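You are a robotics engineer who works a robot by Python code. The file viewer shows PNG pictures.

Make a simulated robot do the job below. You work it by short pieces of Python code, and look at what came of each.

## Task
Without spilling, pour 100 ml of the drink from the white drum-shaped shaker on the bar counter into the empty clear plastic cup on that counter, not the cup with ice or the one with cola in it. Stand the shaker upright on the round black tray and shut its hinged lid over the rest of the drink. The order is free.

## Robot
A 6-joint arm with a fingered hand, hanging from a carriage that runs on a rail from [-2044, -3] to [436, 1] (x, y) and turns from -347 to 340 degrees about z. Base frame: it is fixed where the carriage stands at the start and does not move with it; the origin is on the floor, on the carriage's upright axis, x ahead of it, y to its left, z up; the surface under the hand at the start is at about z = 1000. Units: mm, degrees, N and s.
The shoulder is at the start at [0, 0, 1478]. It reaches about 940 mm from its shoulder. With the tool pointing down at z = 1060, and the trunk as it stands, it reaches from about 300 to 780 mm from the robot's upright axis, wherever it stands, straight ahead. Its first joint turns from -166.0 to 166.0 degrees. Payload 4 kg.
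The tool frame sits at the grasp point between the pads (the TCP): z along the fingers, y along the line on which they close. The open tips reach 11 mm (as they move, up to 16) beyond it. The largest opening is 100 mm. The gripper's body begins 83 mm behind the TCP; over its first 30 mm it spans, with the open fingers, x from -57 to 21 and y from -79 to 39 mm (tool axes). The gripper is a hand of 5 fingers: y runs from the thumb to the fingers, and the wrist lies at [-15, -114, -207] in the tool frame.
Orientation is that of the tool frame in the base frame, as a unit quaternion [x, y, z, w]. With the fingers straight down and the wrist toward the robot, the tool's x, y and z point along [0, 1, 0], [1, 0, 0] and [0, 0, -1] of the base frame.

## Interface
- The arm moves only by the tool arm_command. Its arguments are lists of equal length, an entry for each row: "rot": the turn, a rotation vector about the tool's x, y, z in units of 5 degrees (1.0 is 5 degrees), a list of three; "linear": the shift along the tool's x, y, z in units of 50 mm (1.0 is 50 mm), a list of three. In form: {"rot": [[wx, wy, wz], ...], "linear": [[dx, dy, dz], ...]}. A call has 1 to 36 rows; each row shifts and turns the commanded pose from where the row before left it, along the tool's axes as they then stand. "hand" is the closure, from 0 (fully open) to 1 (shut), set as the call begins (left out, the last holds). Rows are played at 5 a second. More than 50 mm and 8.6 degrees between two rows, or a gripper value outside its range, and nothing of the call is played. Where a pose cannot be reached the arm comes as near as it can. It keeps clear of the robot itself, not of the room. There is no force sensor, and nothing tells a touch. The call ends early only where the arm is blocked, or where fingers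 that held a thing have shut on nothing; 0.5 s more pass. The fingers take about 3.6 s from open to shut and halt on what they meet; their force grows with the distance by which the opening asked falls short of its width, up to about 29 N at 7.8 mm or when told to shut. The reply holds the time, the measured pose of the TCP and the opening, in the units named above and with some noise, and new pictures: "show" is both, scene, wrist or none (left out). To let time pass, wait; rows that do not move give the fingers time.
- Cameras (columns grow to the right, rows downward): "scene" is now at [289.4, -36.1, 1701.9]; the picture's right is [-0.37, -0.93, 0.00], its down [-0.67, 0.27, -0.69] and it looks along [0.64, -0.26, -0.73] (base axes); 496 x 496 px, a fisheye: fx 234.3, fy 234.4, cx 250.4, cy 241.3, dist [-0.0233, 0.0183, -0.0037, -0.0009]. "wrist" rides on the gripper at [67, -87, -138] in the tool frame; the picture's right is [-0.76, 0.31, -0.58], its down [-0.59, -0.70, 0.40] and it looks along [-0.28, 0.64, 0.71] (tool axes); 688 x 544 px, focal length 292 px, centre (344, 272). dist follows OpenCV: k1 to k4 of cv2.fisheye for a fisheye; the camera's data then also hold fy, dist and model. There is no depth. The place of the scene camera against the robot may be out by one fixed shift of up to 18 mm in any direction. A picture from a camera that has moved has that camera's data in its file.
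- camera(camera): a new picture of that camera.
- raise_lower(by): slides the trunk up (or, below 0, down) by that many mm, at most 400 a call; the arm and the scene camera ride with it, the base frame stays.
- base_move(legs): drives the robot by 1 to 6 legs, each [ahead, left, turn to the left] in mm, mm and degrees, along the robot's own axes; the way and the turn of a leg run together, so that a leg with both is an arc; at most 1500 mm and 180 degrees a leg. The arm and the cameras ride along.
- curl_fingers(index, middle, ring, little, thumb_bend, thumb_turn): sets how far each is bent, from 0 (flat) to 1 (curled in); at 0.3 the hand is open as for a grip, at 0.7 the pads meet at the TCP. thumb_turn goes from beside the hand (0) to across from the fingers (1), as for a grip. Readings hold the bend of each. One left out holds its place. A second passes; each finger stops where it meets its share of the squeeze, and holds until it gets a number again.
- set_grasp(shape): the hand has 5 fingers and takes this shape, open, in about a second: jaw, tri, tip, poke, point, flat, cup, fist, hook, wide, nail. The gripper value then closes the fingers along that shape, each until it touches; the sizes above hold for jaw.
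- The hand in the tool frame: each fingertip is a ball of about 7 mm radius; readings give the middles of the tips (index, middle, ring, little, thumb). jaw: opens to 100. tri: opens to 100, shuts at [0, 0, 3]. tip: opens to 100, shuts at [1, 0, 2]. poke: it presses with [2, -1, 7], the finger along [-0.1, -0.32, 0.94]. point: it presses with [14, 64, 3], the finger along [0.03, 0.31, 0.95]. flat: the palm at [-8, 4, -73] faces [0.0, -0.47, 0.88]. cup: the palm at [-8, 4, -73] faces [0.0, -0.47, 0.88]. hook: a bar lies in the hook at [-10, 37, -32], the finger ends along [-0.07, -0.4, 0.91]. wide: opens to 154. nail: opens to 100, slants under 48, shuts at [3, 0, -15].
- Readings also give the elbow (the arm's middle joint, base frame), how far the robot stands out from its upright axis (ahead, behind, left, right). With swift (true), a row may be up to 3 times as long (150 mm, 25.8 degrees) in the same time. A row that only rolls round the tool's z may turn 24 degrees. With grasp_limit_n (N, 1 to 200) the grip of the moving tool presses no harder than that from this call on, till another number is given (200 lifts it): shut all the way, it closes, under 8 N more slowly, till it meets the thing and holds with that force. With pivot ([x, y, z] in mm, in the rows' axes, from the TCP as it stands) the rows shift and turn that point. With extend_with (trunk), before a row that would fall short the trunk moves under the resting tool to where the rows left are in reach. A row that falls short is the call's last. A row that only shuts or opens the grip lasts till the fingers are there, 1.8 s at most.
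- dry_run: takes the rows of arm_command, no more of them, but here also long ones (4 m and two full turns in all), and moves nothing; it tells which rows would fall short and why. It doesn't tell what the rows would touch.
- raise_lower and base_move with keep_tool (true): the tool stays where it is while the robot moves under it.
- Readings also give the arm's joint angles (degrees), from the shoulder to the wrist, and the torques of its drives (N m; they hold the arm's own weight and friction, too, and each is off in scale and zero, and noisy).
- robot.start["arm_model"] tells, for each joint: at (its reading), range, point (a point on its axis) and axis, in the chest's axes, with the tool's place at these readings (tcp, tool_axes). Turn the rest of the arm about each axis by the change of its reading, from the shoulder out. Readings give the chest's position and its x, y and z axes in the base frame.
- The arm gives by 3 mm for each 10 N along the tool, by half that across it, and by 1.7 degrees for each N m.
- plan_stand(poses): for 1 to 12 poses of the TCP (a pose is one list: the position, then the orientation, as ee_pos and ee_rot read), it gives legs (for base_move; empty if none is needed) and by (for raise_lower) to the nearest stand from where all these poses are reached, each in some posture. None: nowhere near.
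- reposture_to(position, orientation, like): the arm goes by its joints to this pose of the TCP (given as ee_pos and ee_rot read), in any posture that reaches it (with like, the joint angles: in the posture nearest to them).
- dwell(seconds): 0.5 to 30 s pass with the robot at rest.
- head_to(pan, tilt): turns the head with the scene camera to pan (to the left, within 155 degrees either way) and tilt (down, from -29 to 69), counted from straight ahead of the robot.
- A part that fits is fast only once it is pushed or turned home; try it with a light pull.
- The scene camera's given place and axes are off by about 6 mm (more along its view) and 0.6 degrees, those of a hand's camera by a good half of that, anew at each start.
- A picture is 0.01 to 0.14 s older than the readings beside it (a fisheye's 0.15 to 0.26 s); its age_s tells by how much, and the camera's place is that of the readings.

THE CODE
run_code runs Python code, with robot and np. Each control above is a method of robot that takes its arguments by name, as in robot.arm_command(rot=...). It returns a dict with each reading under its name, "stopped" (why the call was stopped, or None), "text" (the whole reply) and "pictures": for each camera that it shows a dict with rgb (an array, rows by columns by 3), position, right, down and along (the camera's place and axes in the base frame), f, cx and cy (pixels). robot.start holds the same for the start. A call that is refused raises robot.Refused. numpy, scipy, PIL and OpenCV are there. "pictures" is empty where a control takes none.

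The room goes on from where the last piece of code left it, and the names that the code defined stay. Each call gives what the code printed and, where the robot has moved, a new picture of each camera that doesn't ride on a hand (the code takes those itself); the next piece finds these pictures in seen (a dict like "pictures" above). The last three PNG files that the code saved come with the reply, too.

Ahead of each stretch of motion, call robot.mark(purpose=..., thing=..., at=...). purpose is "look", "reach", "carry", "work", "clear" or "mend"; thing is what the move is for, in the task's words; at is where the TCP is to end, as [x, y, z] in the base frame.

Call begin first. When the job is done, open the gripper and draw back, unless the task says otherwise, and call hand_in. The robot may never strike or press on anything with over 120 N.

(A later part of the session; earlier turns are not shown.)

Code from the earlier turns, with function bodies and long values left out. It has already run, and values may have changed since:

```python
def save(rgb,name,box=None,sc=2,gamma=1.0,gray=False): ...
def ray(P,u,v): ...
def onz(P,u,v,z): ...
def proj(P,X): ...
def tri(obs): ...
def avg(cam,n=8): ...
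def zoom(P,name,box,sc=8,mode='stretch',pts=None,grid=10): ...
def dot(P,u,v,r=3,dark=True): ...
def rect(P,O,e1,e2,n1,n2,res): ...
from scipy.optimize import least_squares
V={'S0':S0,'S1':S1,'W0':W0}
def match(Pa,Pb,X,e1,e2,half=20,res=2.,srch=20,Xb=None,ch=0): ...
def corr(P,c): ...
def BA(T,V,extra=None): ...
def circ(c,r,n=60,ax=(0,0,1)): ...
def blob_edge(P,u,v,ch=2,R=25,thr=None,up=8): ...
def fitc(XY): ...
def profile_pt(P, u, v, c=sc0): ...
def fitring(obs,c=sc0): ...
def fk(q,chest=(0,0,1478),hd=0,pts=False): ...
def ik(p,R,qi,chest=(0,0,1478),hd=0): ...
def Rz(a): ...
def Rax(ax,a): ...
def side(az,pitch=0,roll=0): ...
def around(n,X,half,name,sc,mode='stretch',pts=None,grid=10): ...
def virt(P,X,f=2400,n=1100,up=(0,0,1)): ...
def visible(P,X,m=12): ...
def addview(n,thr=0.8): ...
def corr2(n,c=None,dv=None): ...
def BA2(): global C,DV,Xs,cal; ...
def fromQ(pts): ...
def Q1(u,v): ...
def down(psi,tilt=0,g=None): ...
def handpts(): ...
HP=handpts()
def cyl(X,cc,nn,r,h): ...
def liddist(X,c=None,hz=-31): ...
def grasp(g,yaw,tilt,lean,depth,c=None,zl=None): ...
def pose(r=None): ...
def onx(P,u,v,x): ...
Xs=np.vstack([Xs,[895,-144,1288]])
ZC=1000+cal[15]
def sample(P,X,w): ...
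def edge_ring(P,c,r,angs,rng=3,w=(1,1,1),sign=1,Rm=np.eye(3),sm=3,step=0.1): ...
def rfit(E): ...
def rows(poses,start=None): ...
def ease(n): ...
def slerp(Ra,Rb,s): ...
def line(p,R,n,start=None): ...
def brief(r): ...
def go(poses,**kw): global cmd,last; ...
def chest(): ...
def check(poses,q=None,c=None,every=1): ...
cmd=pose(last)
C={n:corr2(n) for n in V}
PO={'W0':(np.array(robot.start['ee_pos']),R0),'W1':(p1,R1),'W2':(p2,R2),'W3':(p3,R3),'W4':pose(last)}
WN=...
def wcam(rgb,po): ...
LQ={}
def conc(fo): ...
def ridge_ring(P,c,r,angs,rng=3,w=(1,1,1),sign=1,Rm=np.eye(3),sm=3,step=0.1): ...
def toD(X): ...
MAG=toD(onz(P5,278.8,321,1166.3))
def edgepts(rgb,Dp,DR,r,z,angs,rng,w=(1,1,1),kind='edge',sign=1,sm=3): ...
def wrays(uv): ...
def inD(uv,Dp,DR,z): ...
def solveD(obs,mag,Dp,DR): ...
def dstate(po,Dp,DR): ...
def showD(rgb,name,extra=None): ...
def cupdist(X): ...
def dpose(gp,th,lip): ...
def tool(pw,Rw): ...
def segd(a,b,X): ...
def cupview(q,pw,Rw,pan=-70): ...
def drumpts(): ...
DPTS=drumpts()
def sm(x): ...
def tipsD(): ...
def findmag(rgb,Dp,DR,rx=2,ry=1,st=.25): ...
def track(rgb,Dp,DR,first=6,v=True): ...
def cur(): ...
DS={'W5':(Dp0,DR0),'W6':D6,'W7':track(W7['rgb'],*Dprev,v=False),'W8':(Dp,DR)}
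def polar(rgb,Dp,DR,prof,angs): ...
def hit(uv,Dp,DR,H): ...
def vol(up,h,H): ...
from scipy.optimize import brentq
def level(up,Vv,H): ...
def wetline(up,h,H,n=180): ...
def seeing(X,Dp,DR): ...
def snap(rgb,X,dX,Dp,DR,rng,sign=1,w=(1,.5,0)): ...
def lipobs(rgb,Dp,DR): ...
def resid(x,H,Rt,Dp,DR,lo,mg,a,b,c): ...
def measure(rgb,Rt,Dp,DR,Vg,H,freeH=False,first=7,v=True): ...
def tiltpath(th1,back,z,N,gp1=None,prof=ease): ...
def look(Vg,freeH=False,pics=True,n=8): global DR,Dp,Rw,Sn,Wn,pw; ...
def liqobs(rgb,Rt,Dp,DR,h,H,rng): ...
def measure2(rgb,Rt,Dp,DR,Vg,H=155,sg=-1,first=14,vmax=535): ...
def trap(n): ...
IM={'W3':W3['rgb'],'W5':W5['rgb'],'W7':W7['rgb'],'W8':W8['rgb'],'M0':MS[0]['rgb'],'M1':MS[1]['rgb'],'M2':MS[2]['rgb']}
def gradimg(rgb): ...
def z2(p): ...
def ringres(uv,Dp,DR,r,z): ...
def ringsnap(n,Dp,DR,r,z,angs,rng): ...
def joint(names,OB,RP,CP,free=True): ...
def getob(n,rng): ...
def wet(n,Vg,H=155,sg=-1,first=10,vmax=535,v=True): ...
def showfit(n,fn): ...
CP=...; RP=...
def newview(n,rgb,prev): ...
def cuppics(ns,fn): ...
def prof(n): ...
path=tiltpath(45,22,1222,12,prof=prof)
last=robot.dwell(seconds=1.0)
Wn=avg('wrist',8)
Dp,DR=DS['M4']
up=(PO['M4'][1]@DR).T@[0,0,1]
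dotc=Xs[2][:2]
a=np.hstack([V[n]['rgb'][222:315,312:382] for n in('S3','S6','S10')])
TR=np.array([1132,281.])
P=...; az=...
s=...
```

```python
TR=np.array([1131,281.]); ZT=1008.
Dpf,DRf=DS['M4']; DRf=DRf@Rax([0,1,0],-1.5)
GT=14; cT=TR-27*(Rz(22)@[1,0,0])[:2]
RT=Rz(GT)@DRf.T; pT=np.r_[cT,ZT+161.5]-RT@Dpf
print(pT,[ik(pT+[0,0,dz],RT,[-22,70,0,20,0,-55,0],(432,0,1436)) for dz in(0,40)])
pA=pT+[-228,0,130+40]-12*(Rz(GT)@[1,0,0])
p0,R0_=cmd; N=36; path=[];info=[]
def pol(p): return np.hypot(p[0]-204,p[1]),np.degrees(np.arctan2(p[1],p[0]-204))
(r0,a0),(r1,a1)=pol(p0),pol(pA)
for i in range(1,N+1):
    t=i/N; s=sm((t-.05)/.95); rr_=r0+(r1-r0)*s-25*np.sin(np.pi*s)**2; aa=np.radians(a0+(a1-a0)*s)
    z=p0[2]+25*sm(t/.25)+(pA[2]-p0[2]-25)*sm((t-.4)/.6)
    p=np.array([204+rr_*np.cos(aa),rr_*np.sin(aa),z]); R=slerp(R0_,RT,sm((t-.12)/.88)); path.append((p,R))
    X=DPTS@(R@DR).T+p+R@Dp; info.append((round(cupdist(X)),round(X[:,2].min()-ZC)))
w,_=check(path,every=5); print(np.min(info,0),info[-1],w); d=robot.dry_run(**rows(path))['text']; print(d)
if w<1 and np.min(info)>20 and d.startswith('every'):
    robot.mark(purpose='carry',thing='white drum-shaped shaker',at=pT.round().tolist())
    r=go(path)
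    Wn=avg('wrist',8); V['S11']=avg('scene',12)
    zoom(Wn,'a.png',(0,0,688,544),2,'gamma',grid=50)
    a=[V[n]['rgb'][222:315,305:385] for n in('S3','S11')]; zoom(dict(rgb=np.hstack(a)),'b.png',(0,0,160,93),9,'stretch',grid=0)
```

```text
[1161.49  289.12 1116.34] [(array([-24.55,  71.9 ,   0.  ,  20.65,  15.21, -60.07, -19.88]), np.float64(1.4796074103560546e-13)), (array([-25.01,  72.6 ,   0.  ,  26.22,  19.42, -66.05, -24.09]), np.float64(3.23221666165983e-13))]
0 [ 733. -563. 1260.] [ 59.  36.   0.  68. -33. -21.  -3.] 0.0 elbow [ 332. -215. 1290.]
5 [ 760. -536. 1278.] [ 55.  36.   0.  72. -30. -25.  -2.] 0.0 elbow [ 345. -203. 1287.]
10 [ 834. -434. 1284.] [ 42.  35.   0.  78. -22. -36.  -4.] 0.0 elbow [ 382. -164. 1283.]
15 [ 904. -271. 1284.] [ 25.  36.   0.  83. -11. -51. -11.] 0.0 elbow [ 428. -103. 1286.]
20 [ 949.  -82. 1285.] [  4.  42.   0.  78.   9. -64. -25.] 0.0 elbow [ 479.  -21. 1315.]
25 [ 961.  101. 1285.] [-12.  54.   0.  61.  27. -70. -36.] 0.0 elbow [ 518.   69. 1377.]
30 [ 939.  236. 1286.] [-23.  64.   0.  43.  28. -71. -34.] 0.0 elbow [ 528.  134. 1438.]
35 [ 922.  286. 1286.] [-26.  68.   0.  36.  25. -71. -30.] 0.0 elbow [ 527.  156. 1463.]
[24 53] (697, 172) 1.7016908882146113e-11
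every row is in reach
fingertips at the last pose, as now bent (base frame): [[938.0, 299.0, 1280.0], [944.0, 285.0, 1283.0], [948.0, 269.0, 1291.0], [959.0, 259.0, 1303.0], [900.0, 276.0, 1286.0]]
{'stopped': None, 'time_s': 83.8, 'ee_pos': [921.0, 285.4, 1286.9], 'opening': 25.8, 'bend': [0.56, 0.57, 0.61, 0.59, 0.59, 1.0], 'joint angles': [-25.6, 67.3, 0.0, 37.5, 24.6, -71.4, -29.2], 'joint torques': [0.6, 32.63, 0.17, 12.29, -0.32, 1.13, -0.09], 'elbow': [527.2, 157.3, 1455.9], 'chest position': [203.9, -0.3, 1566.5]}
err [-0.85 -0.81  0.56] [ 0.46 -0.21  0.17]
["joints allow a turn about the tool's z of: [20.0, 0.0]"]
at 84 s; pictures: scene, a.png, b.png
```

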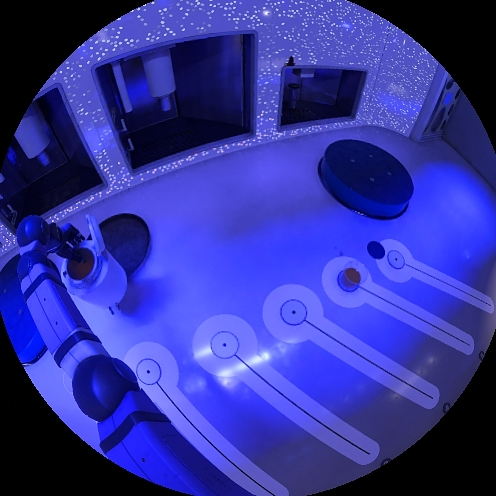

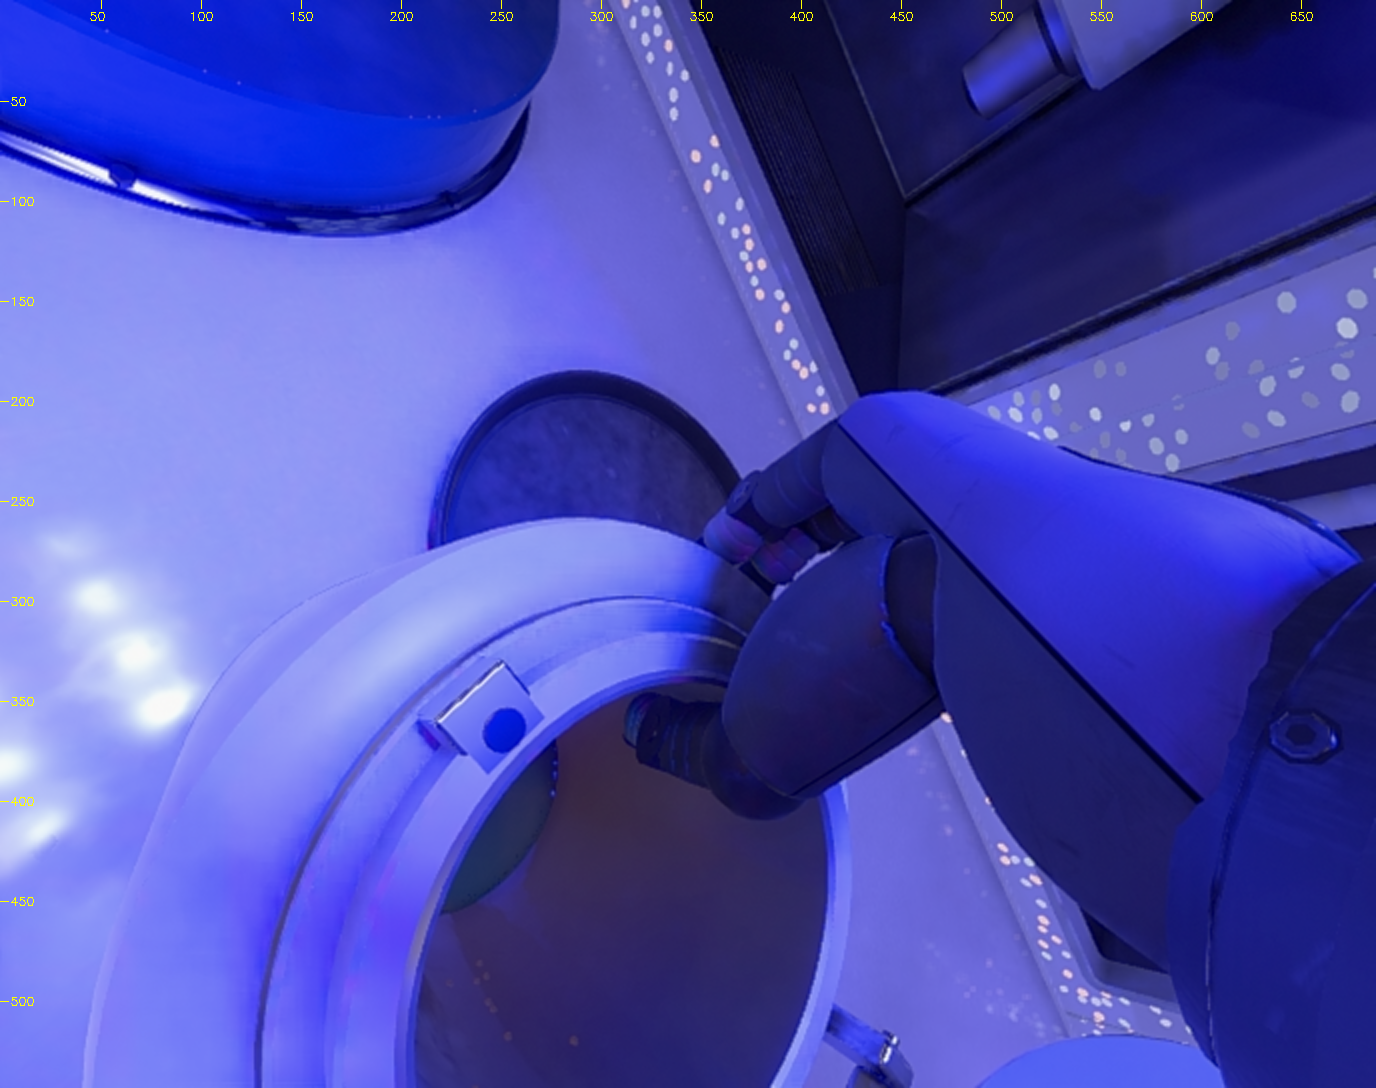

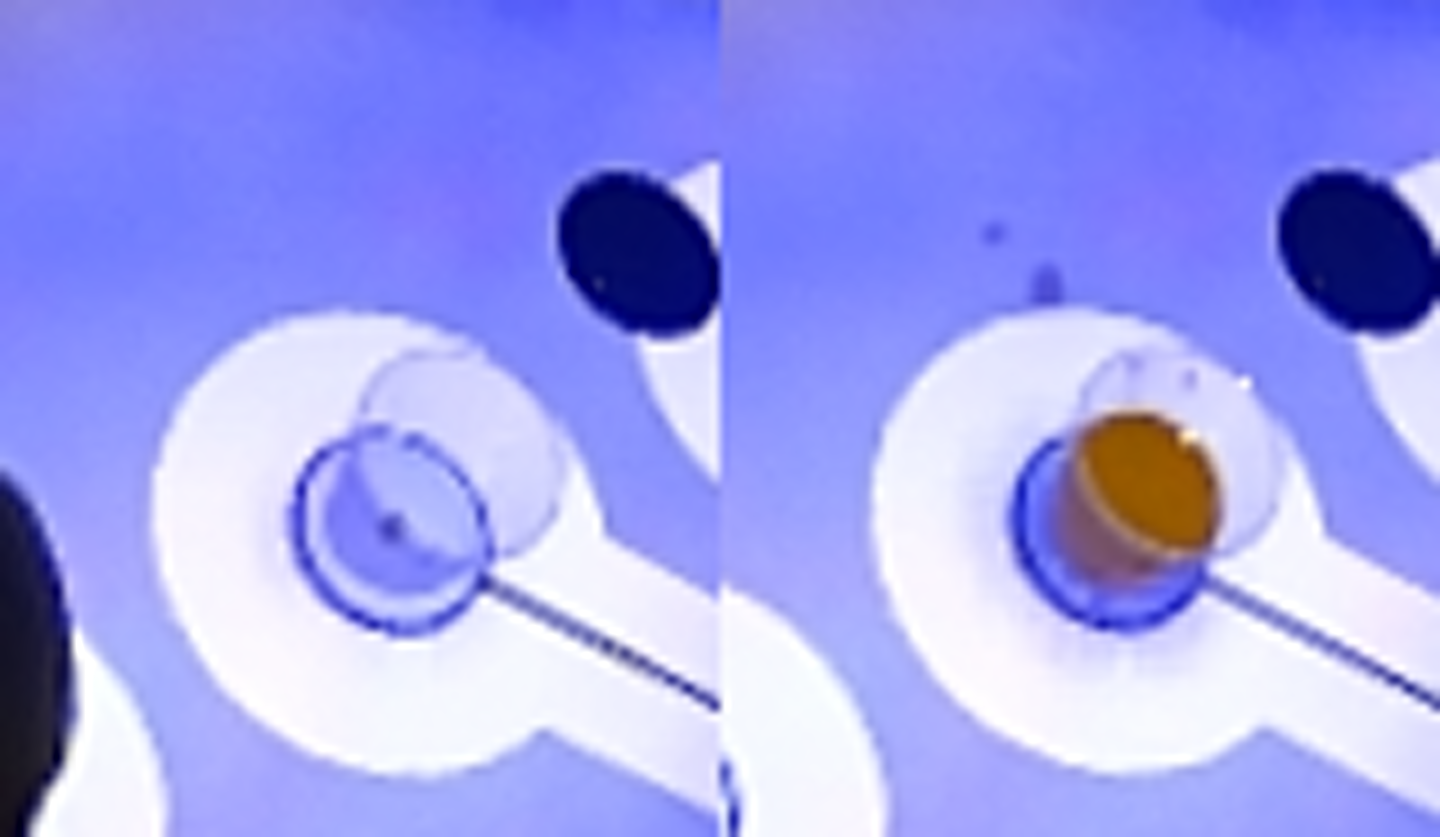

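```python
IM['M5']=Wn['rgb'];PO['M5']=pose(last)
a,b=track(Wn['rgb'],*DS['W8']); dstate(PO['M5'],a,b)
newview('M5',Wn['rgb'],'W8'); wet('M5',100,sg=1,first=5); Dp,DR=DS['M5']; tipsD(); pw,Rw=dstate(PO['M5'],Dp,DR); showfit('M5','a.png')
around('S11',pw+[0,0,-50],60,'b.png',9,'gamma',pts=DPTS[::2]@Rw.T+pw)
addview('S11');BA2(); P=C['S11']; dotc=Xs[2][:2]; az=np.degrees(np.arctan2(*(dotc-P['position'][:2])[::-1]))
E,st=edge_ring(P,[*dotc,1037],35,np.arange(az-80,az+81,4),6,w=(0,0,1),sm=6); f,m=rfit(E); print(f,dotc)
```

```text
track n 129 inl 0.73 med 0.105 Dp [ -3.8  -69.42 -32.73] rot vs start [ 2.97 -8.44  1.53]
mouth [ 860.74  258.57 1326.31] tilt 7.97 toward az -162.7; low side in drum 181.4 lowest 1152.1
shift [[-2.7  9.5]
 [-0.8  8.8]
 [ 2.2  9.5]]
med 4.15 inl 0.27
med 3.89 inl 0.28
med 2.84 inl 0.37
med 1.88 inl 0.51
M5 V 52.8 tilt 10.44 head -136.03 Vlip 913.4 sd 0.82 slope 3.89 rot [  2.04 -10.91   2.06] [ -2.22 -69.62 -35.33]
tips r,az,z [[80.1, 12.0, -64.7], [80.6, -0.2, -60.8], [82.8, -11.5, -53.9], [94.0, -18.2, -43.5], [36.1, 3.4, -50.4]]
mouth [ 859.9   260.38 1328.63] tilt 10.44 toward az -168.0; low side in drum 175.5 lowest 1150.5
S11 tracks 23
cal [ 2.12  0.76  7.63  0.63  0.32  0.17  4.88 -6.45 -6.68 -0.21  0.63  0.88  0.   -0.12  0.2   4.41] 
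sd [1.14 2.54 3.18 0.07 0.09 0.12 2.71 2.29 4.16 1.35 1.51 2.59 0.11 0.09 0.12 2.61] rms 0.2905680057637779 1.580112795449541
[[ 605.    -13.06 1004.25]
 [ 606.18 -264.26 1004.58]
 [ 610.11 -509.69 1004.42]
 [ 635.99  541.75 1004.42]]
[ 610.17 -509.85   35.54    0.35] [ 610.11 -509.69]
at 84 s; pictures: a.png, b.png
```

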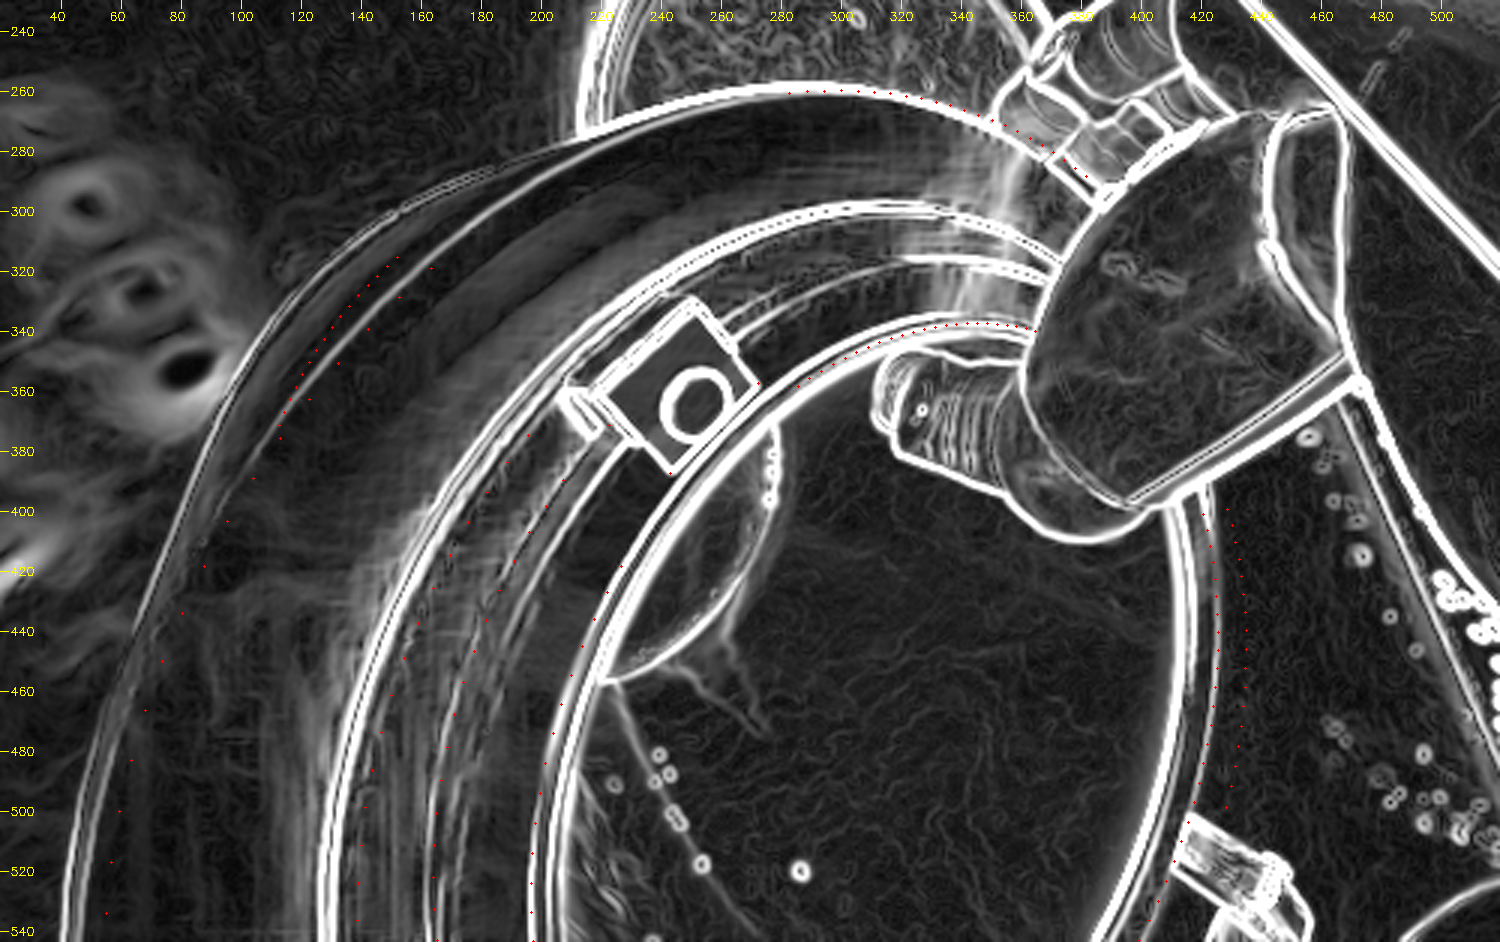

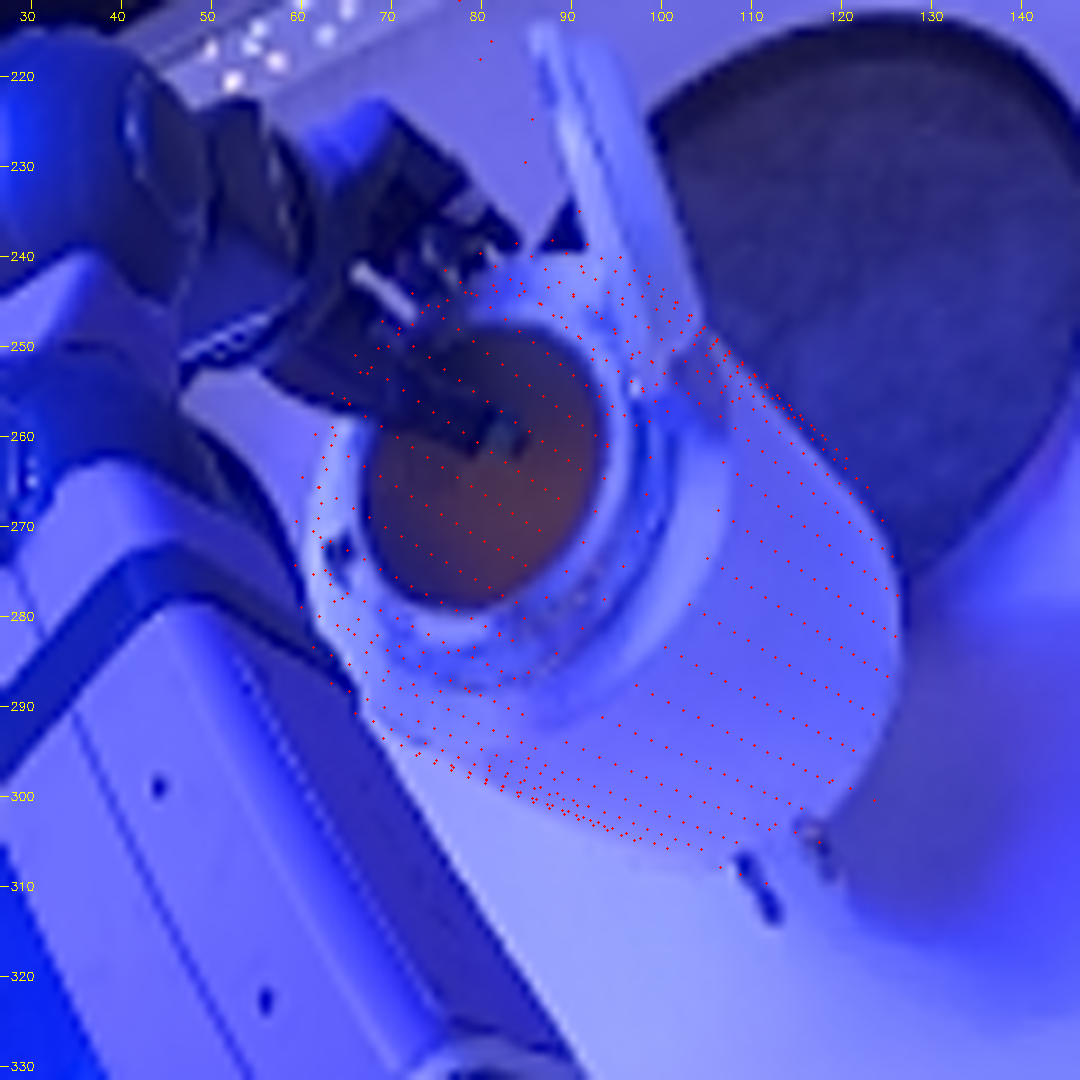

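```python
DS['M5']=(a,b)
for rng in(3,2,1.3): joint(['M5'],{'M5':getob('M5',rng)},RP,CP,False)
wet('M5',100,sg=1,first=5); Dp,DR=a,b; tipsD()
last=r=robot.base_move(legs=[[229,0,0]]); brief(r); print(r['robot x, y, heading']); cmd=pose(r)
V['W9']=Wn=avg('wrist',6); PO['W9']=pose(last); V['S12']=avg('scene',6)
Dp,DR=track(Wn['rgb'],Dp,DR); pw,Rw=dstate(PO['W9'],Dp,DR)
X=DPTS@Rw.T+pw; print('max radius on tray',np.hypot(*(X[X[:,2]<X[:,2].min()+40,:2]-TR).T).max())
zoom(Wn,'a.png',(0,0,688,544),2,'gamma',grid=50,pts=proj(wcam(None,PO['W9']),circ([*TR,1007],158,90)))
around('S12',pw+[0,0,-80],70,'b.png',8,'gamma',pts=circ([*TR,1007],158,90))
```

```text
med 2.83 inl 0.36
med 2.08 inl 0.49
med 1.53 inl 0.54
M5 V 79.1 tilt 9.39 head -133.12 Vlip 918.6 sd 0.81 slope 15.49 rot [ 5.02 -9.59  2.67] [ -3.83 -68.28 -31.06]
tips r,az,z [[83.0, 12.9, -59.2], [83.1, 1.1, -55.0], [84.8, -9.8, -47.8], [95.4, -16.4, -36.9], [38.4, 5.6, -46.5]]
{'stopped': None, 'time_s': 85.7, 'ee_pos': [1142.8, 281.9, 1287.9], 'opening': 25.8, 'bend': [0.56, 0.57, 0.62, 0.59, 0.59, 1.0], 'joint angles': [-25.7, 67.7, 0.0, 36.8, 25.3, -71.4, -29.9], 'joint torques': [0.07, 33.16, 0.11, 11.96, -0.15, 1.26, -0.17], 'elbow': [751.0, 153.7, 1460.7], 'chest position': [424.4, 0.7, 1567.2]}
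[425.5, 2.3, -0.4]
track n 131 inl 0.63 med 0.103 Dp [ -1.36 -70.17 -30.35] rot vs start [ 3.24 -5.25 -0.88]
mouth [1080.99  256.9  1325.32] tilt 4.29 toward az -161.9; low side in drum 184.8 lowest 1157.2
max radius on tray 161.67582426914407
at 86 s; pictures: scene, a.png, b.png
```

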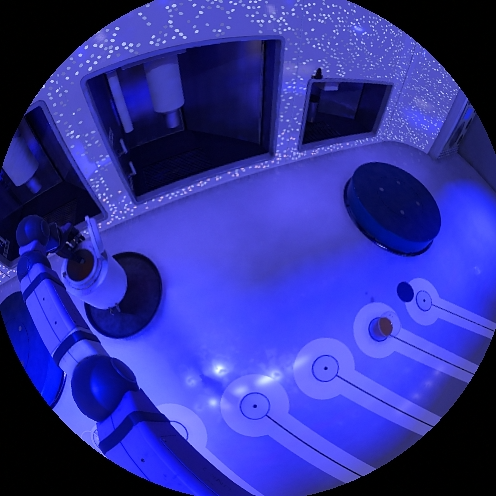

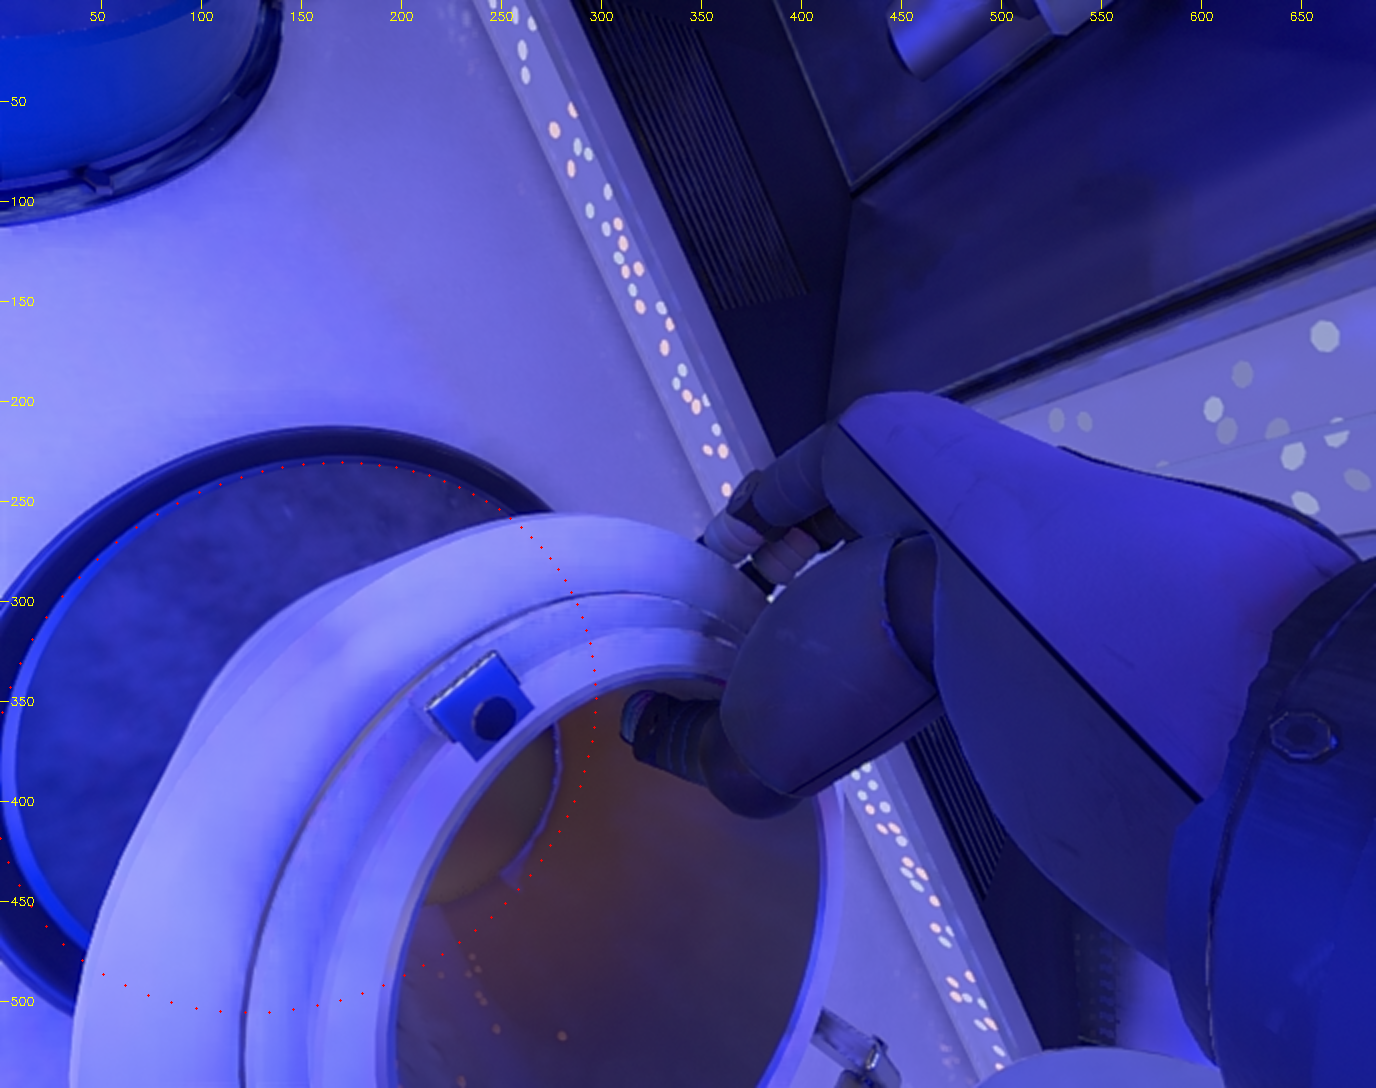

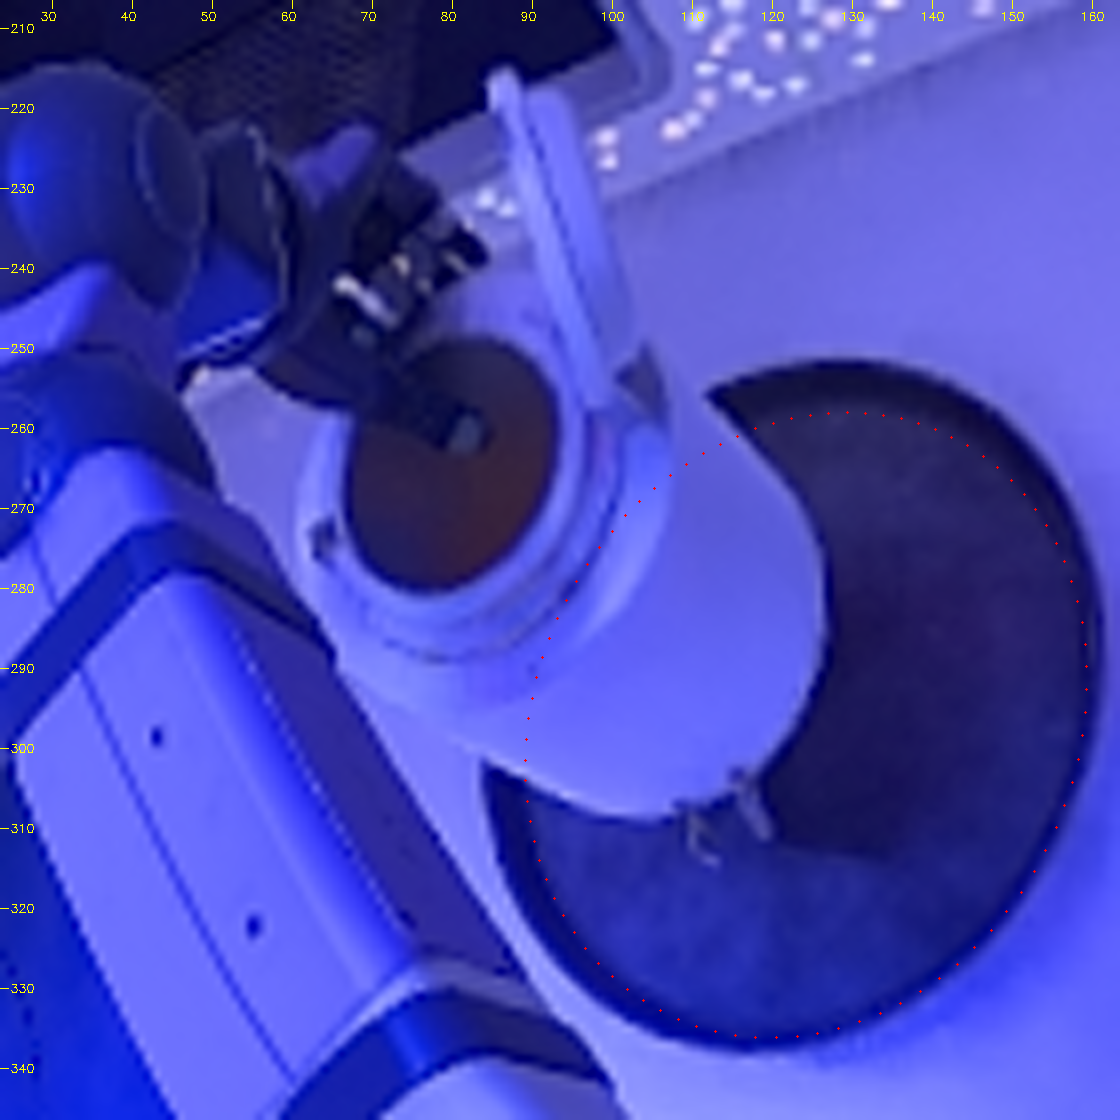

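```python
tipsD()
last=r=robot.raise_lower(by=-118); brief(r); cmd=pose(r)
Wn=avg('wrist',4); Dp,DR=track(Wn['rgb'],Dp,DR); pw,Rw=dstate(cmd,Dp,DR); tipsD()
ft=np.array(last['fingertips']); piv=(ft[:3].mean(0)+ft[4])/2; pivD=DR.T@(piv-Dp); pivW=cmd[0]+cmd[1]@piv
print('grip point',pivD,pivW,'needs z',ZT+161.5+pivD[2])
dz=ZT+161.5+pivD[2]-pivW[2]; fw=Rz(20)@[1,0,0]
print(check([(cmd[0]+fw*k+[0,0,dz],cmd[1]) for k in(16,20,24)]))
showD(Wn['rgb'],'a.png',circ([0,0,-157],80,120))
```

```text
tips r,az,z [[87.1, 13.4, -52.2], [87.5, 2.3, -47.9], [88.0, -8.9, -40.8], [99.2, -14.4, -29.2], [42.5, 6.4, -41.1]]
{'stopped': None, 'time_s': 88.2, 'ee_pos': [1143.9, 283.1, 1170.7], 'opening': 25.8, 'bend': [0.56, 0.57, 0.62, 0.59, 0.59, 1.0], 'joint angles': [-25.8, 68.3, 0.0, 36.7, 25.9, -71.7, -30.5], 'joint torques': [0.02, 32.63, 0.65, 11.38, -0.31, 1.19, -0.08], 'elbow': [749.4, 154.5, 1342.7], 'chest position': [425.2, 0.6, 1444.1]}
track n 138 inl 0.83 med 0.039 Dp [ -1.39 -68.6  -27.66] rot vs start [ 5.24 -9.57  0.26]
mouth [1083.36  258.17 1205.15] tilt 9.03 toward az -150.7; low side in drum 194.8 lowest 1029.0
tips r,az,z [[81.8, 11.9, -56.1], [82.8, 0.2, -51.4], [84.1, -11.4, -43.6], [96.2, -16.6, -32.3], [38.3, 4.0, -41.3]]
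grip point [ 59.99   1.44 -45.82] [1146.7   277.78 1169.06] needs z 1123.6785191820165
0 [1159.  289. 1125.] [-24.  76.   0.  11.  13. -55. -17.] 0.8 elbow [ 763.  151. 1393.]
1 [1163.  290. 1125.] [-24.  76.   0.  11.  12. -55. -17.] 4.0 elbow [ 763.  150. 1393.]
2 [1166.  291. 1125.] [-24.  76.   0.  12.  12. -55. -17.] 7.2 elbow [ 763.  150. 1392.]
(np.float64(7.227655292805535), array([-24.18,  76.25,   0.  ,  11.51,  11.96, -54.76, -17.01]))
at 88 s; pictures: scene, a.png
```

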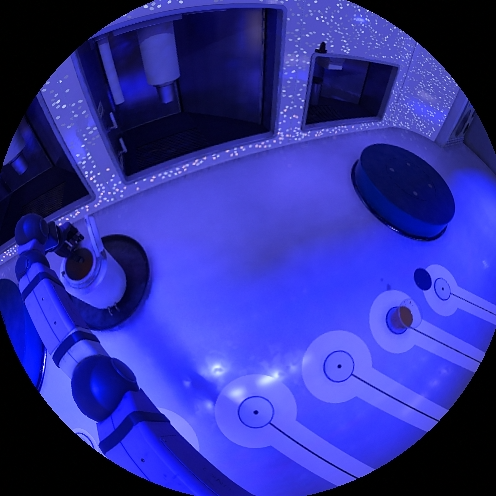

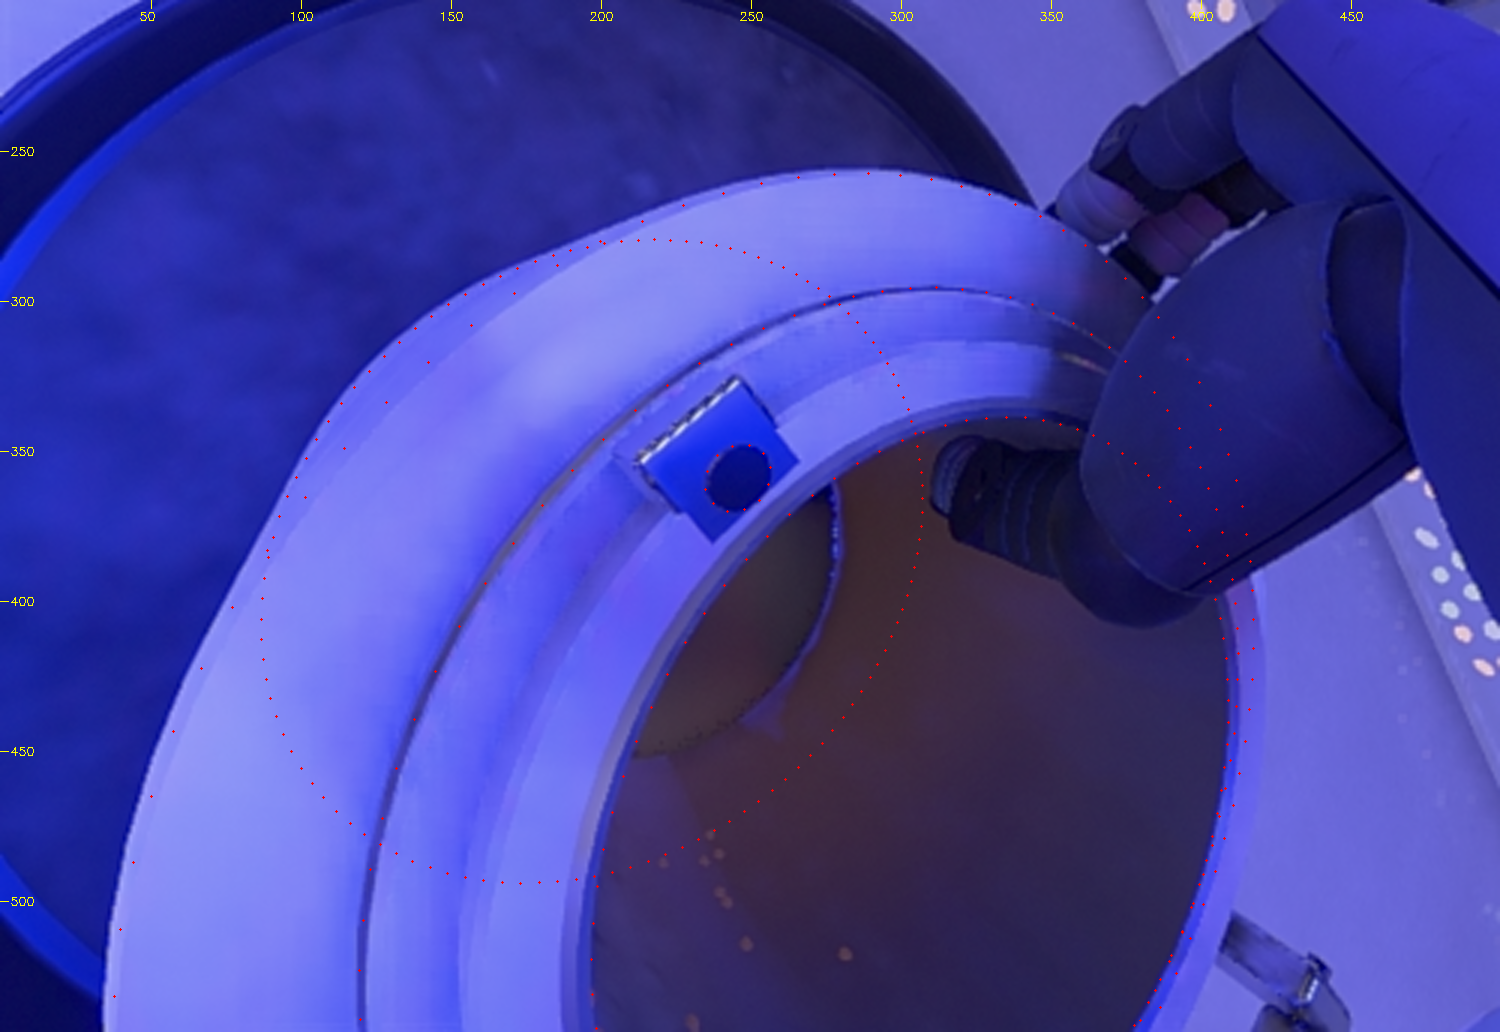

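```python
fw=Rz(28)@[1,0,0]; p0=cmd[0].copy()
ks=[(-1,-2),(-3.5,-7),(-6,-14),(-7.5,-21),(-6.5,-26),(-3,-30.5),(1,-35),(5,-39.5),(8.5,-43),(10.5,-45.5),(11,-46.5)]
path=[(p0+fw*k+[0,0,z],cmd[1]) for k,z in ks]
w,q=check(path,every=0); d=robot.dry_run(**rows(path))['text']; print(w,q,d)
assert d.startswith('every')
robot.mark(purpose='carry',thing='white drum-shaped shaker',at=path[-1][0].round().tolist())
r=go(path); print(r['fingertips'])
V['W10']=Wn=avg('wrist',8); PO['W10']=pose(last); V['S13']=avg('scene',6)
R=Rz(15); p,Rt=PO['W10']; c=p+Rt@piv-R@pivD
Dp,DR=track(Wn['rgb'],Rt.T@(c-p),Rt.T@R); Dp,DR=track(Wn['rgb'],Dp,DR); pw,Rw=dstate(PO['W10'],Dp,DR); tipsD()
showD(Wn['rgb'],'a.png',circ([0,0,-157],80,120))
around('S13',pw+[0,0,-50],70,'b.png',8,'gamma',pts=np.vstack([circ([*TR,1007],158,90),circ([*pw[:2],1008],80,60)]))
```

```text
3.827082162794425e-12 [-24.82  70.73   0.    23.1   15.48 -61.4  -20.26] every row is in reach
fingertips at the last pose, as now bent (base frame): [[1172.0, 303.0, 1115.0], [1178.0, 287.0, 1119.0], [1181.0, 271.0, 1125.0], [1191.0, 261.0, 1138.0], [1133.0, 278.0, 1122.0]]
{'stopped': None, 'time_s': 90.7, 'ee_pos': [1152.4, 286.0, 1126.2], 'opening': 28.1, 'bend': [0.54, 0.56, 0.6, 0.59, 0.6, 1.0], 'joint angles': [-24.8, 72.0, 0.0, 20.8, 15.8, -61.3, -20.4], 'joint torques': [0.26, 28.32, 0.29, 9.42, 0.01, 1.21, -0.14], 'elbow': [758.6, 153.5, 1362.7], 'chest position': [425.4, 0.7, 1444.2]}
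err [-1.21 -2.26  2.  ] [-0.44  0.81 -0.14]
["joints allow a turn about the tool's z of: [10.0, -10.0]"]
[[5.6, 26.5, 4.1], [-11.0, 25.7, 3.6], [-26.7, 19.3, 0.9], [-43.0, 22.4, -10.7], [-0.3, -19.4, 2.9]]
track n 146 inl 0.86 med 0.015 Dp [ -2.36 -61.67 -38.08] rot vs start [ 3.18 -1.43 -0.26]
track n 146 inl 0.86 med 0.014 Dp [ -2.37 -61.66 -38.07] rot vs start [ 3.17 -1.44 -0.33]
mouth [1099.31  265.68 1171.21] tilt 0.28 toward az 9.6; low side in drum 356.0 lowest 1009.8
tips r,az,z [[82.7, 11.9, -52.7], [83.7, 0.7, -49.3], [82.4, -10.3, -43.3], [92.7, -17.3, -29.5], [37.6, 3.9, -45.3]]
at 91 s; pictures: scene, a.png, b.png
```

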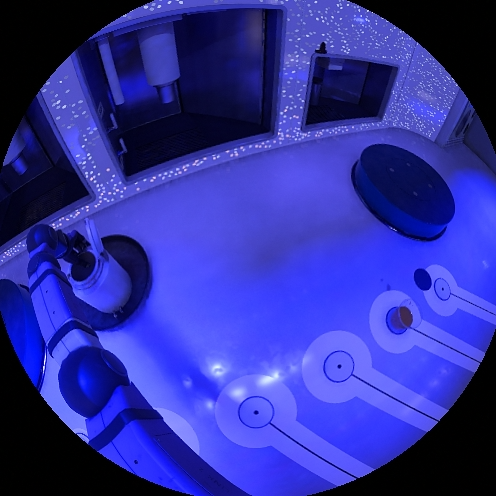

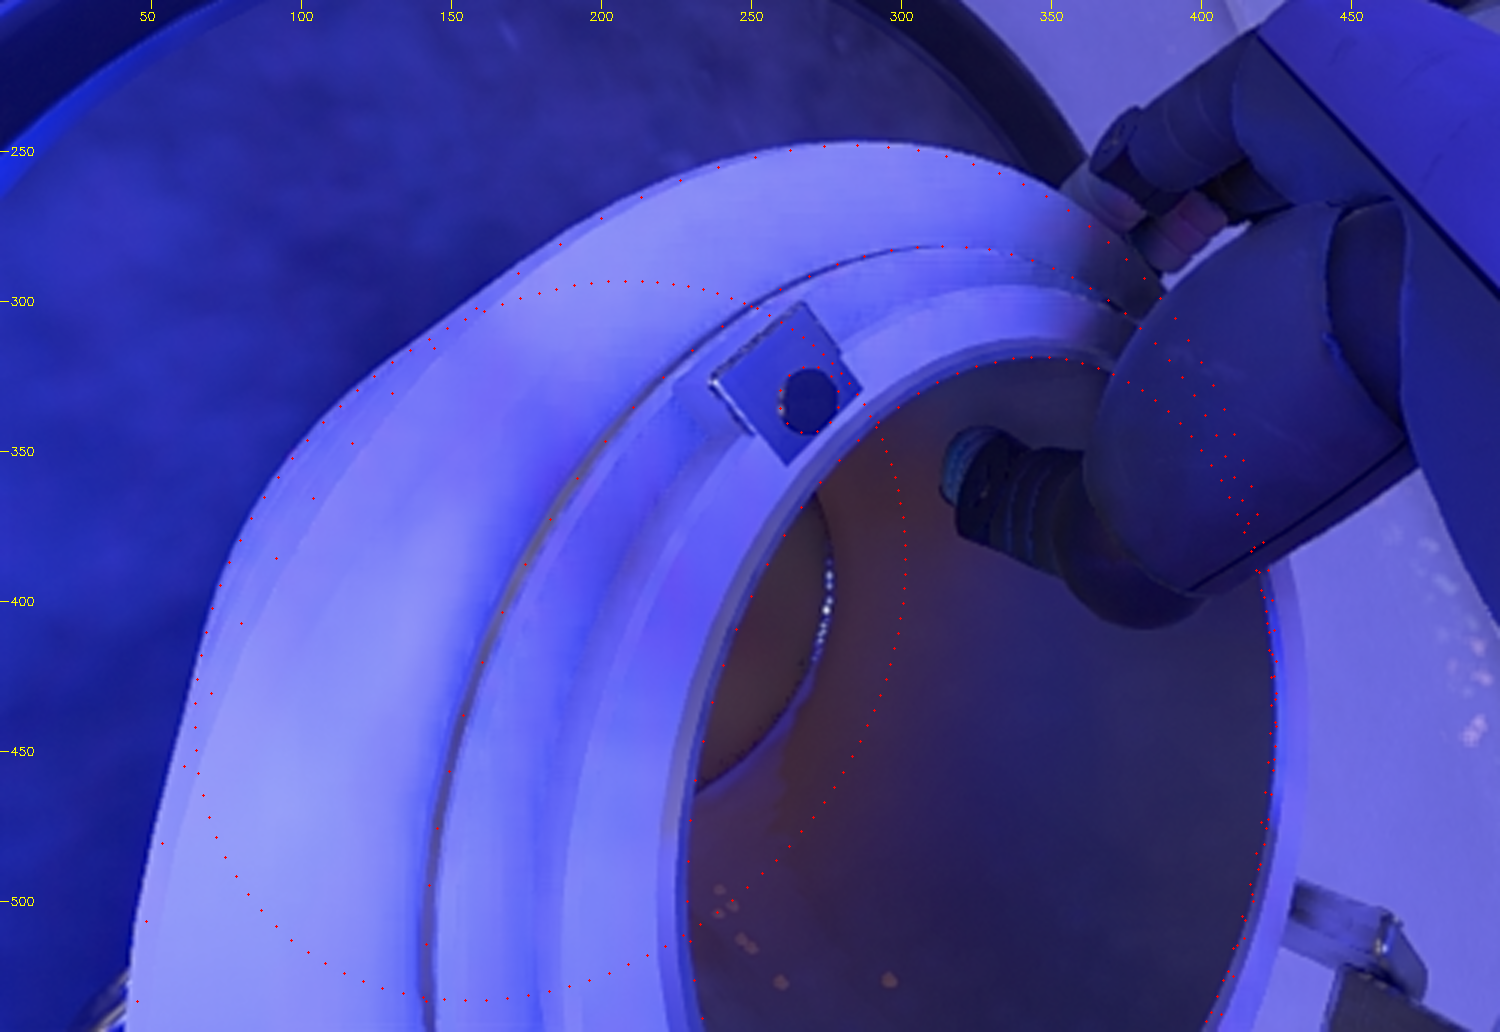

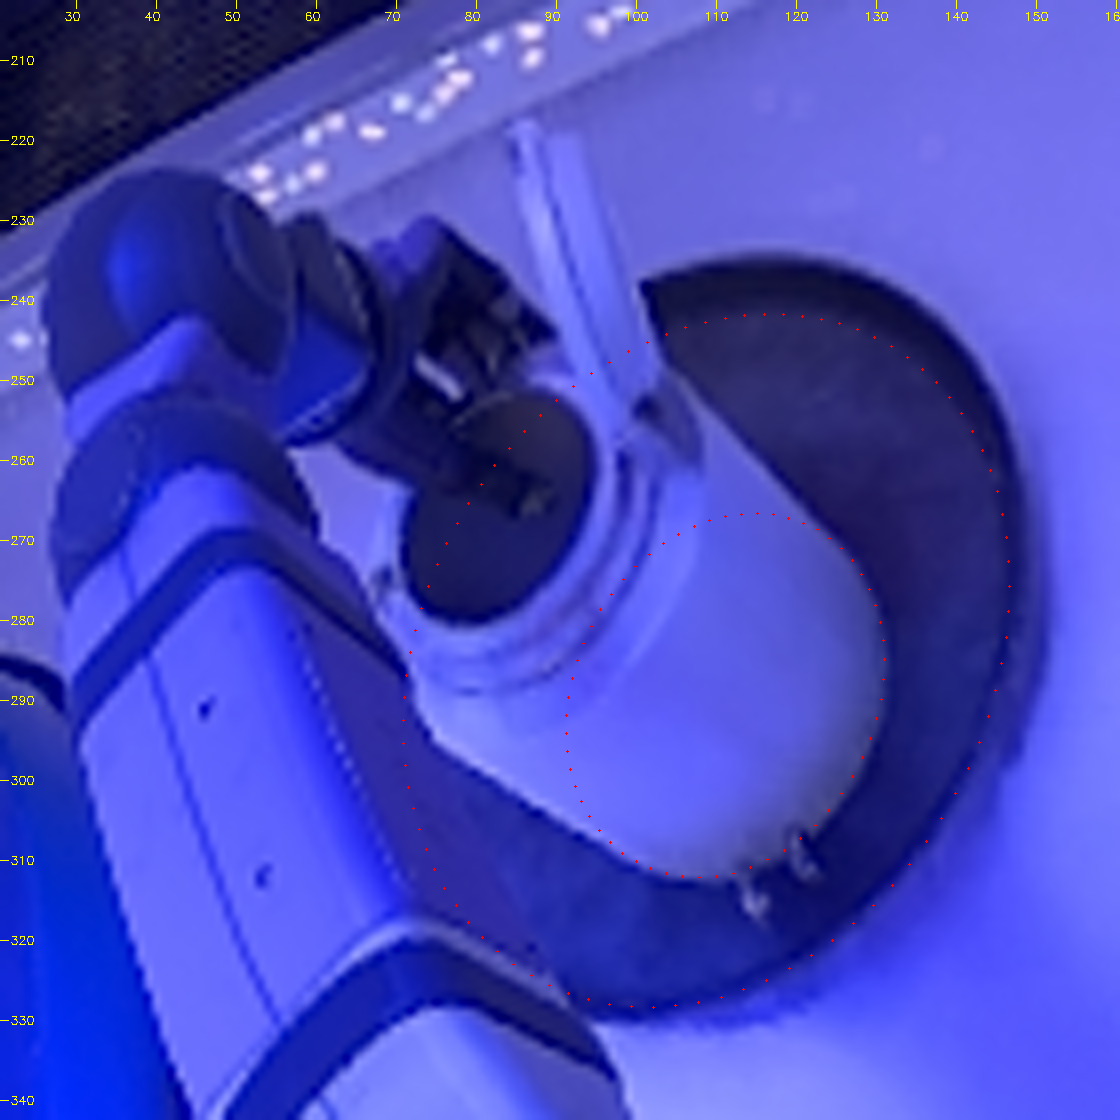

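```python
def uplevel(rgb,po,c,zl,angs,ma,z0):
    P=wcam(rgb,po); E,st=edge_ring(P,[*c,zl],44.7,ma,1.5); f,m=rfit(E)
    zl2=P['position'][2]-(P['position'][2]-zl)*44.74/f[2]; c2=P['position'][:2]+(f[:2]-P['position'][:2])*44.74/f[2]
    E,st=edge_ring(P,[*c2,zl2-z0],44.5,angs,4,w=(1,0,1)); uv=proj(P,E)
    zs=[zl2-brentq(lambda z:np.linalg.norm(onz(P,*x,z)[:2]-c2)-44.5,zl2-z0-25,zl2-z0+25) for x in uv]; print(c2,round(zl2,1),np.round(zs,1)); return np.median(zs)
print('depth',uplevel(Wn['rgb'],PO['W10'],pw[:2],1171.2,range(-100,-5,5),list(range(55,160,3))+list(range(-90,-30,3)),137))
SC=pw[:2].copy(); ZM=1171.; HZ=np.degrees(np.arctan2(*(-(Rw@MAG))[1::-1])); print('hinge az',HZ)
ZL=ZM
robot.mark(purpose='clear',thing='white drum-shaped shaker',at=(cmd[0]+[-8,0,110]).round().tolist())
r=go([cmd],hand=0.28)
if r['opening']<62: r=go([cmd])
path=line(cmd[0]+[-8,0,110],cmd[1],8); print(min(liddist(HP@R.T+p,SC,HZ).min() for p,R in path),check(path,every=0))
if r['opening']>62:
    r=go(path)
    V['W11']=Wn=avg('wrist',10); PO['W11']=pose(last); V['S14']=avg('scene',8)
    zoom(Wn,'a.png',(0,0,688,544),2,'gamma',grid=50); around('S14',[*SC,1200],60,'b.png',9,'gamma')
```

```text
[1099.34  265.71] 1171.3 [140.  139.9 140.  139.9 140.  139.9 140.2 140.  140.2 141.2 141.6 141.6 142.  141.9 142.2 142.4 138.2 138.2 138.3]
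depth 140.02292909686503
hinge az -80.18963391905301
{'stopped': None, 'time_s': 92.8, 'ee_pos': [1151.7, 288.4, 1123.0], 'opening': 69.2, 'bend': [0.42, 0.41, 0.41, 0.41, 0.41, 0.99], 'joint angles': [-24.9, 69.0, 0.0, 26.5, 16.2, -62.9, -20.8], 'joint torques': [0.1, 27.31, 0.09, 9.23, 0.07, 0.87, -0.05], 'elbow': [753.5, 150.2, 1346.8], 'chest position': [425.5, 0.7, 1444.1]}
err [-1.91  0.14 -1.2 ] [ 0.19 -0.12  0.01]
["joints allow a turn about the tool's z of: [10.0, -10.0]"]
26.93353149823463 (np.float64(8.326197990062246e-13), array([-26.88,  75.87,   0.  ,  32.05,  32.58, -74.23, -36.41]))
{'stopped': None, 'time_s': 94.8, 'ee_pos': [1143.6, 288.2, 1232.8], 'opening': 69.2, 'bend': [0.42, 0.41, 0.41, 0.41, 0.41, 0.99], 'joint angles': [-27.1, 74.8, 0.0, 34.2, 34.6, -75.0, -38.1], 'joint torques': [-0.19, 27.75, -0.13, 8.17, -0.28, 0.84, -0.05], 'elbow': [753.6, 167.1, 1379.4], 'chest position': [425.7, 0.8, 1444.1]}
err [-2.01 -0.06 -1.4 ] [ 0.19 -0.12  0.01]
["joints allow a turn about the tool's z of: [20.0, 0.0]"]
at 95 s; pictures: scene, a.png, b.png
```

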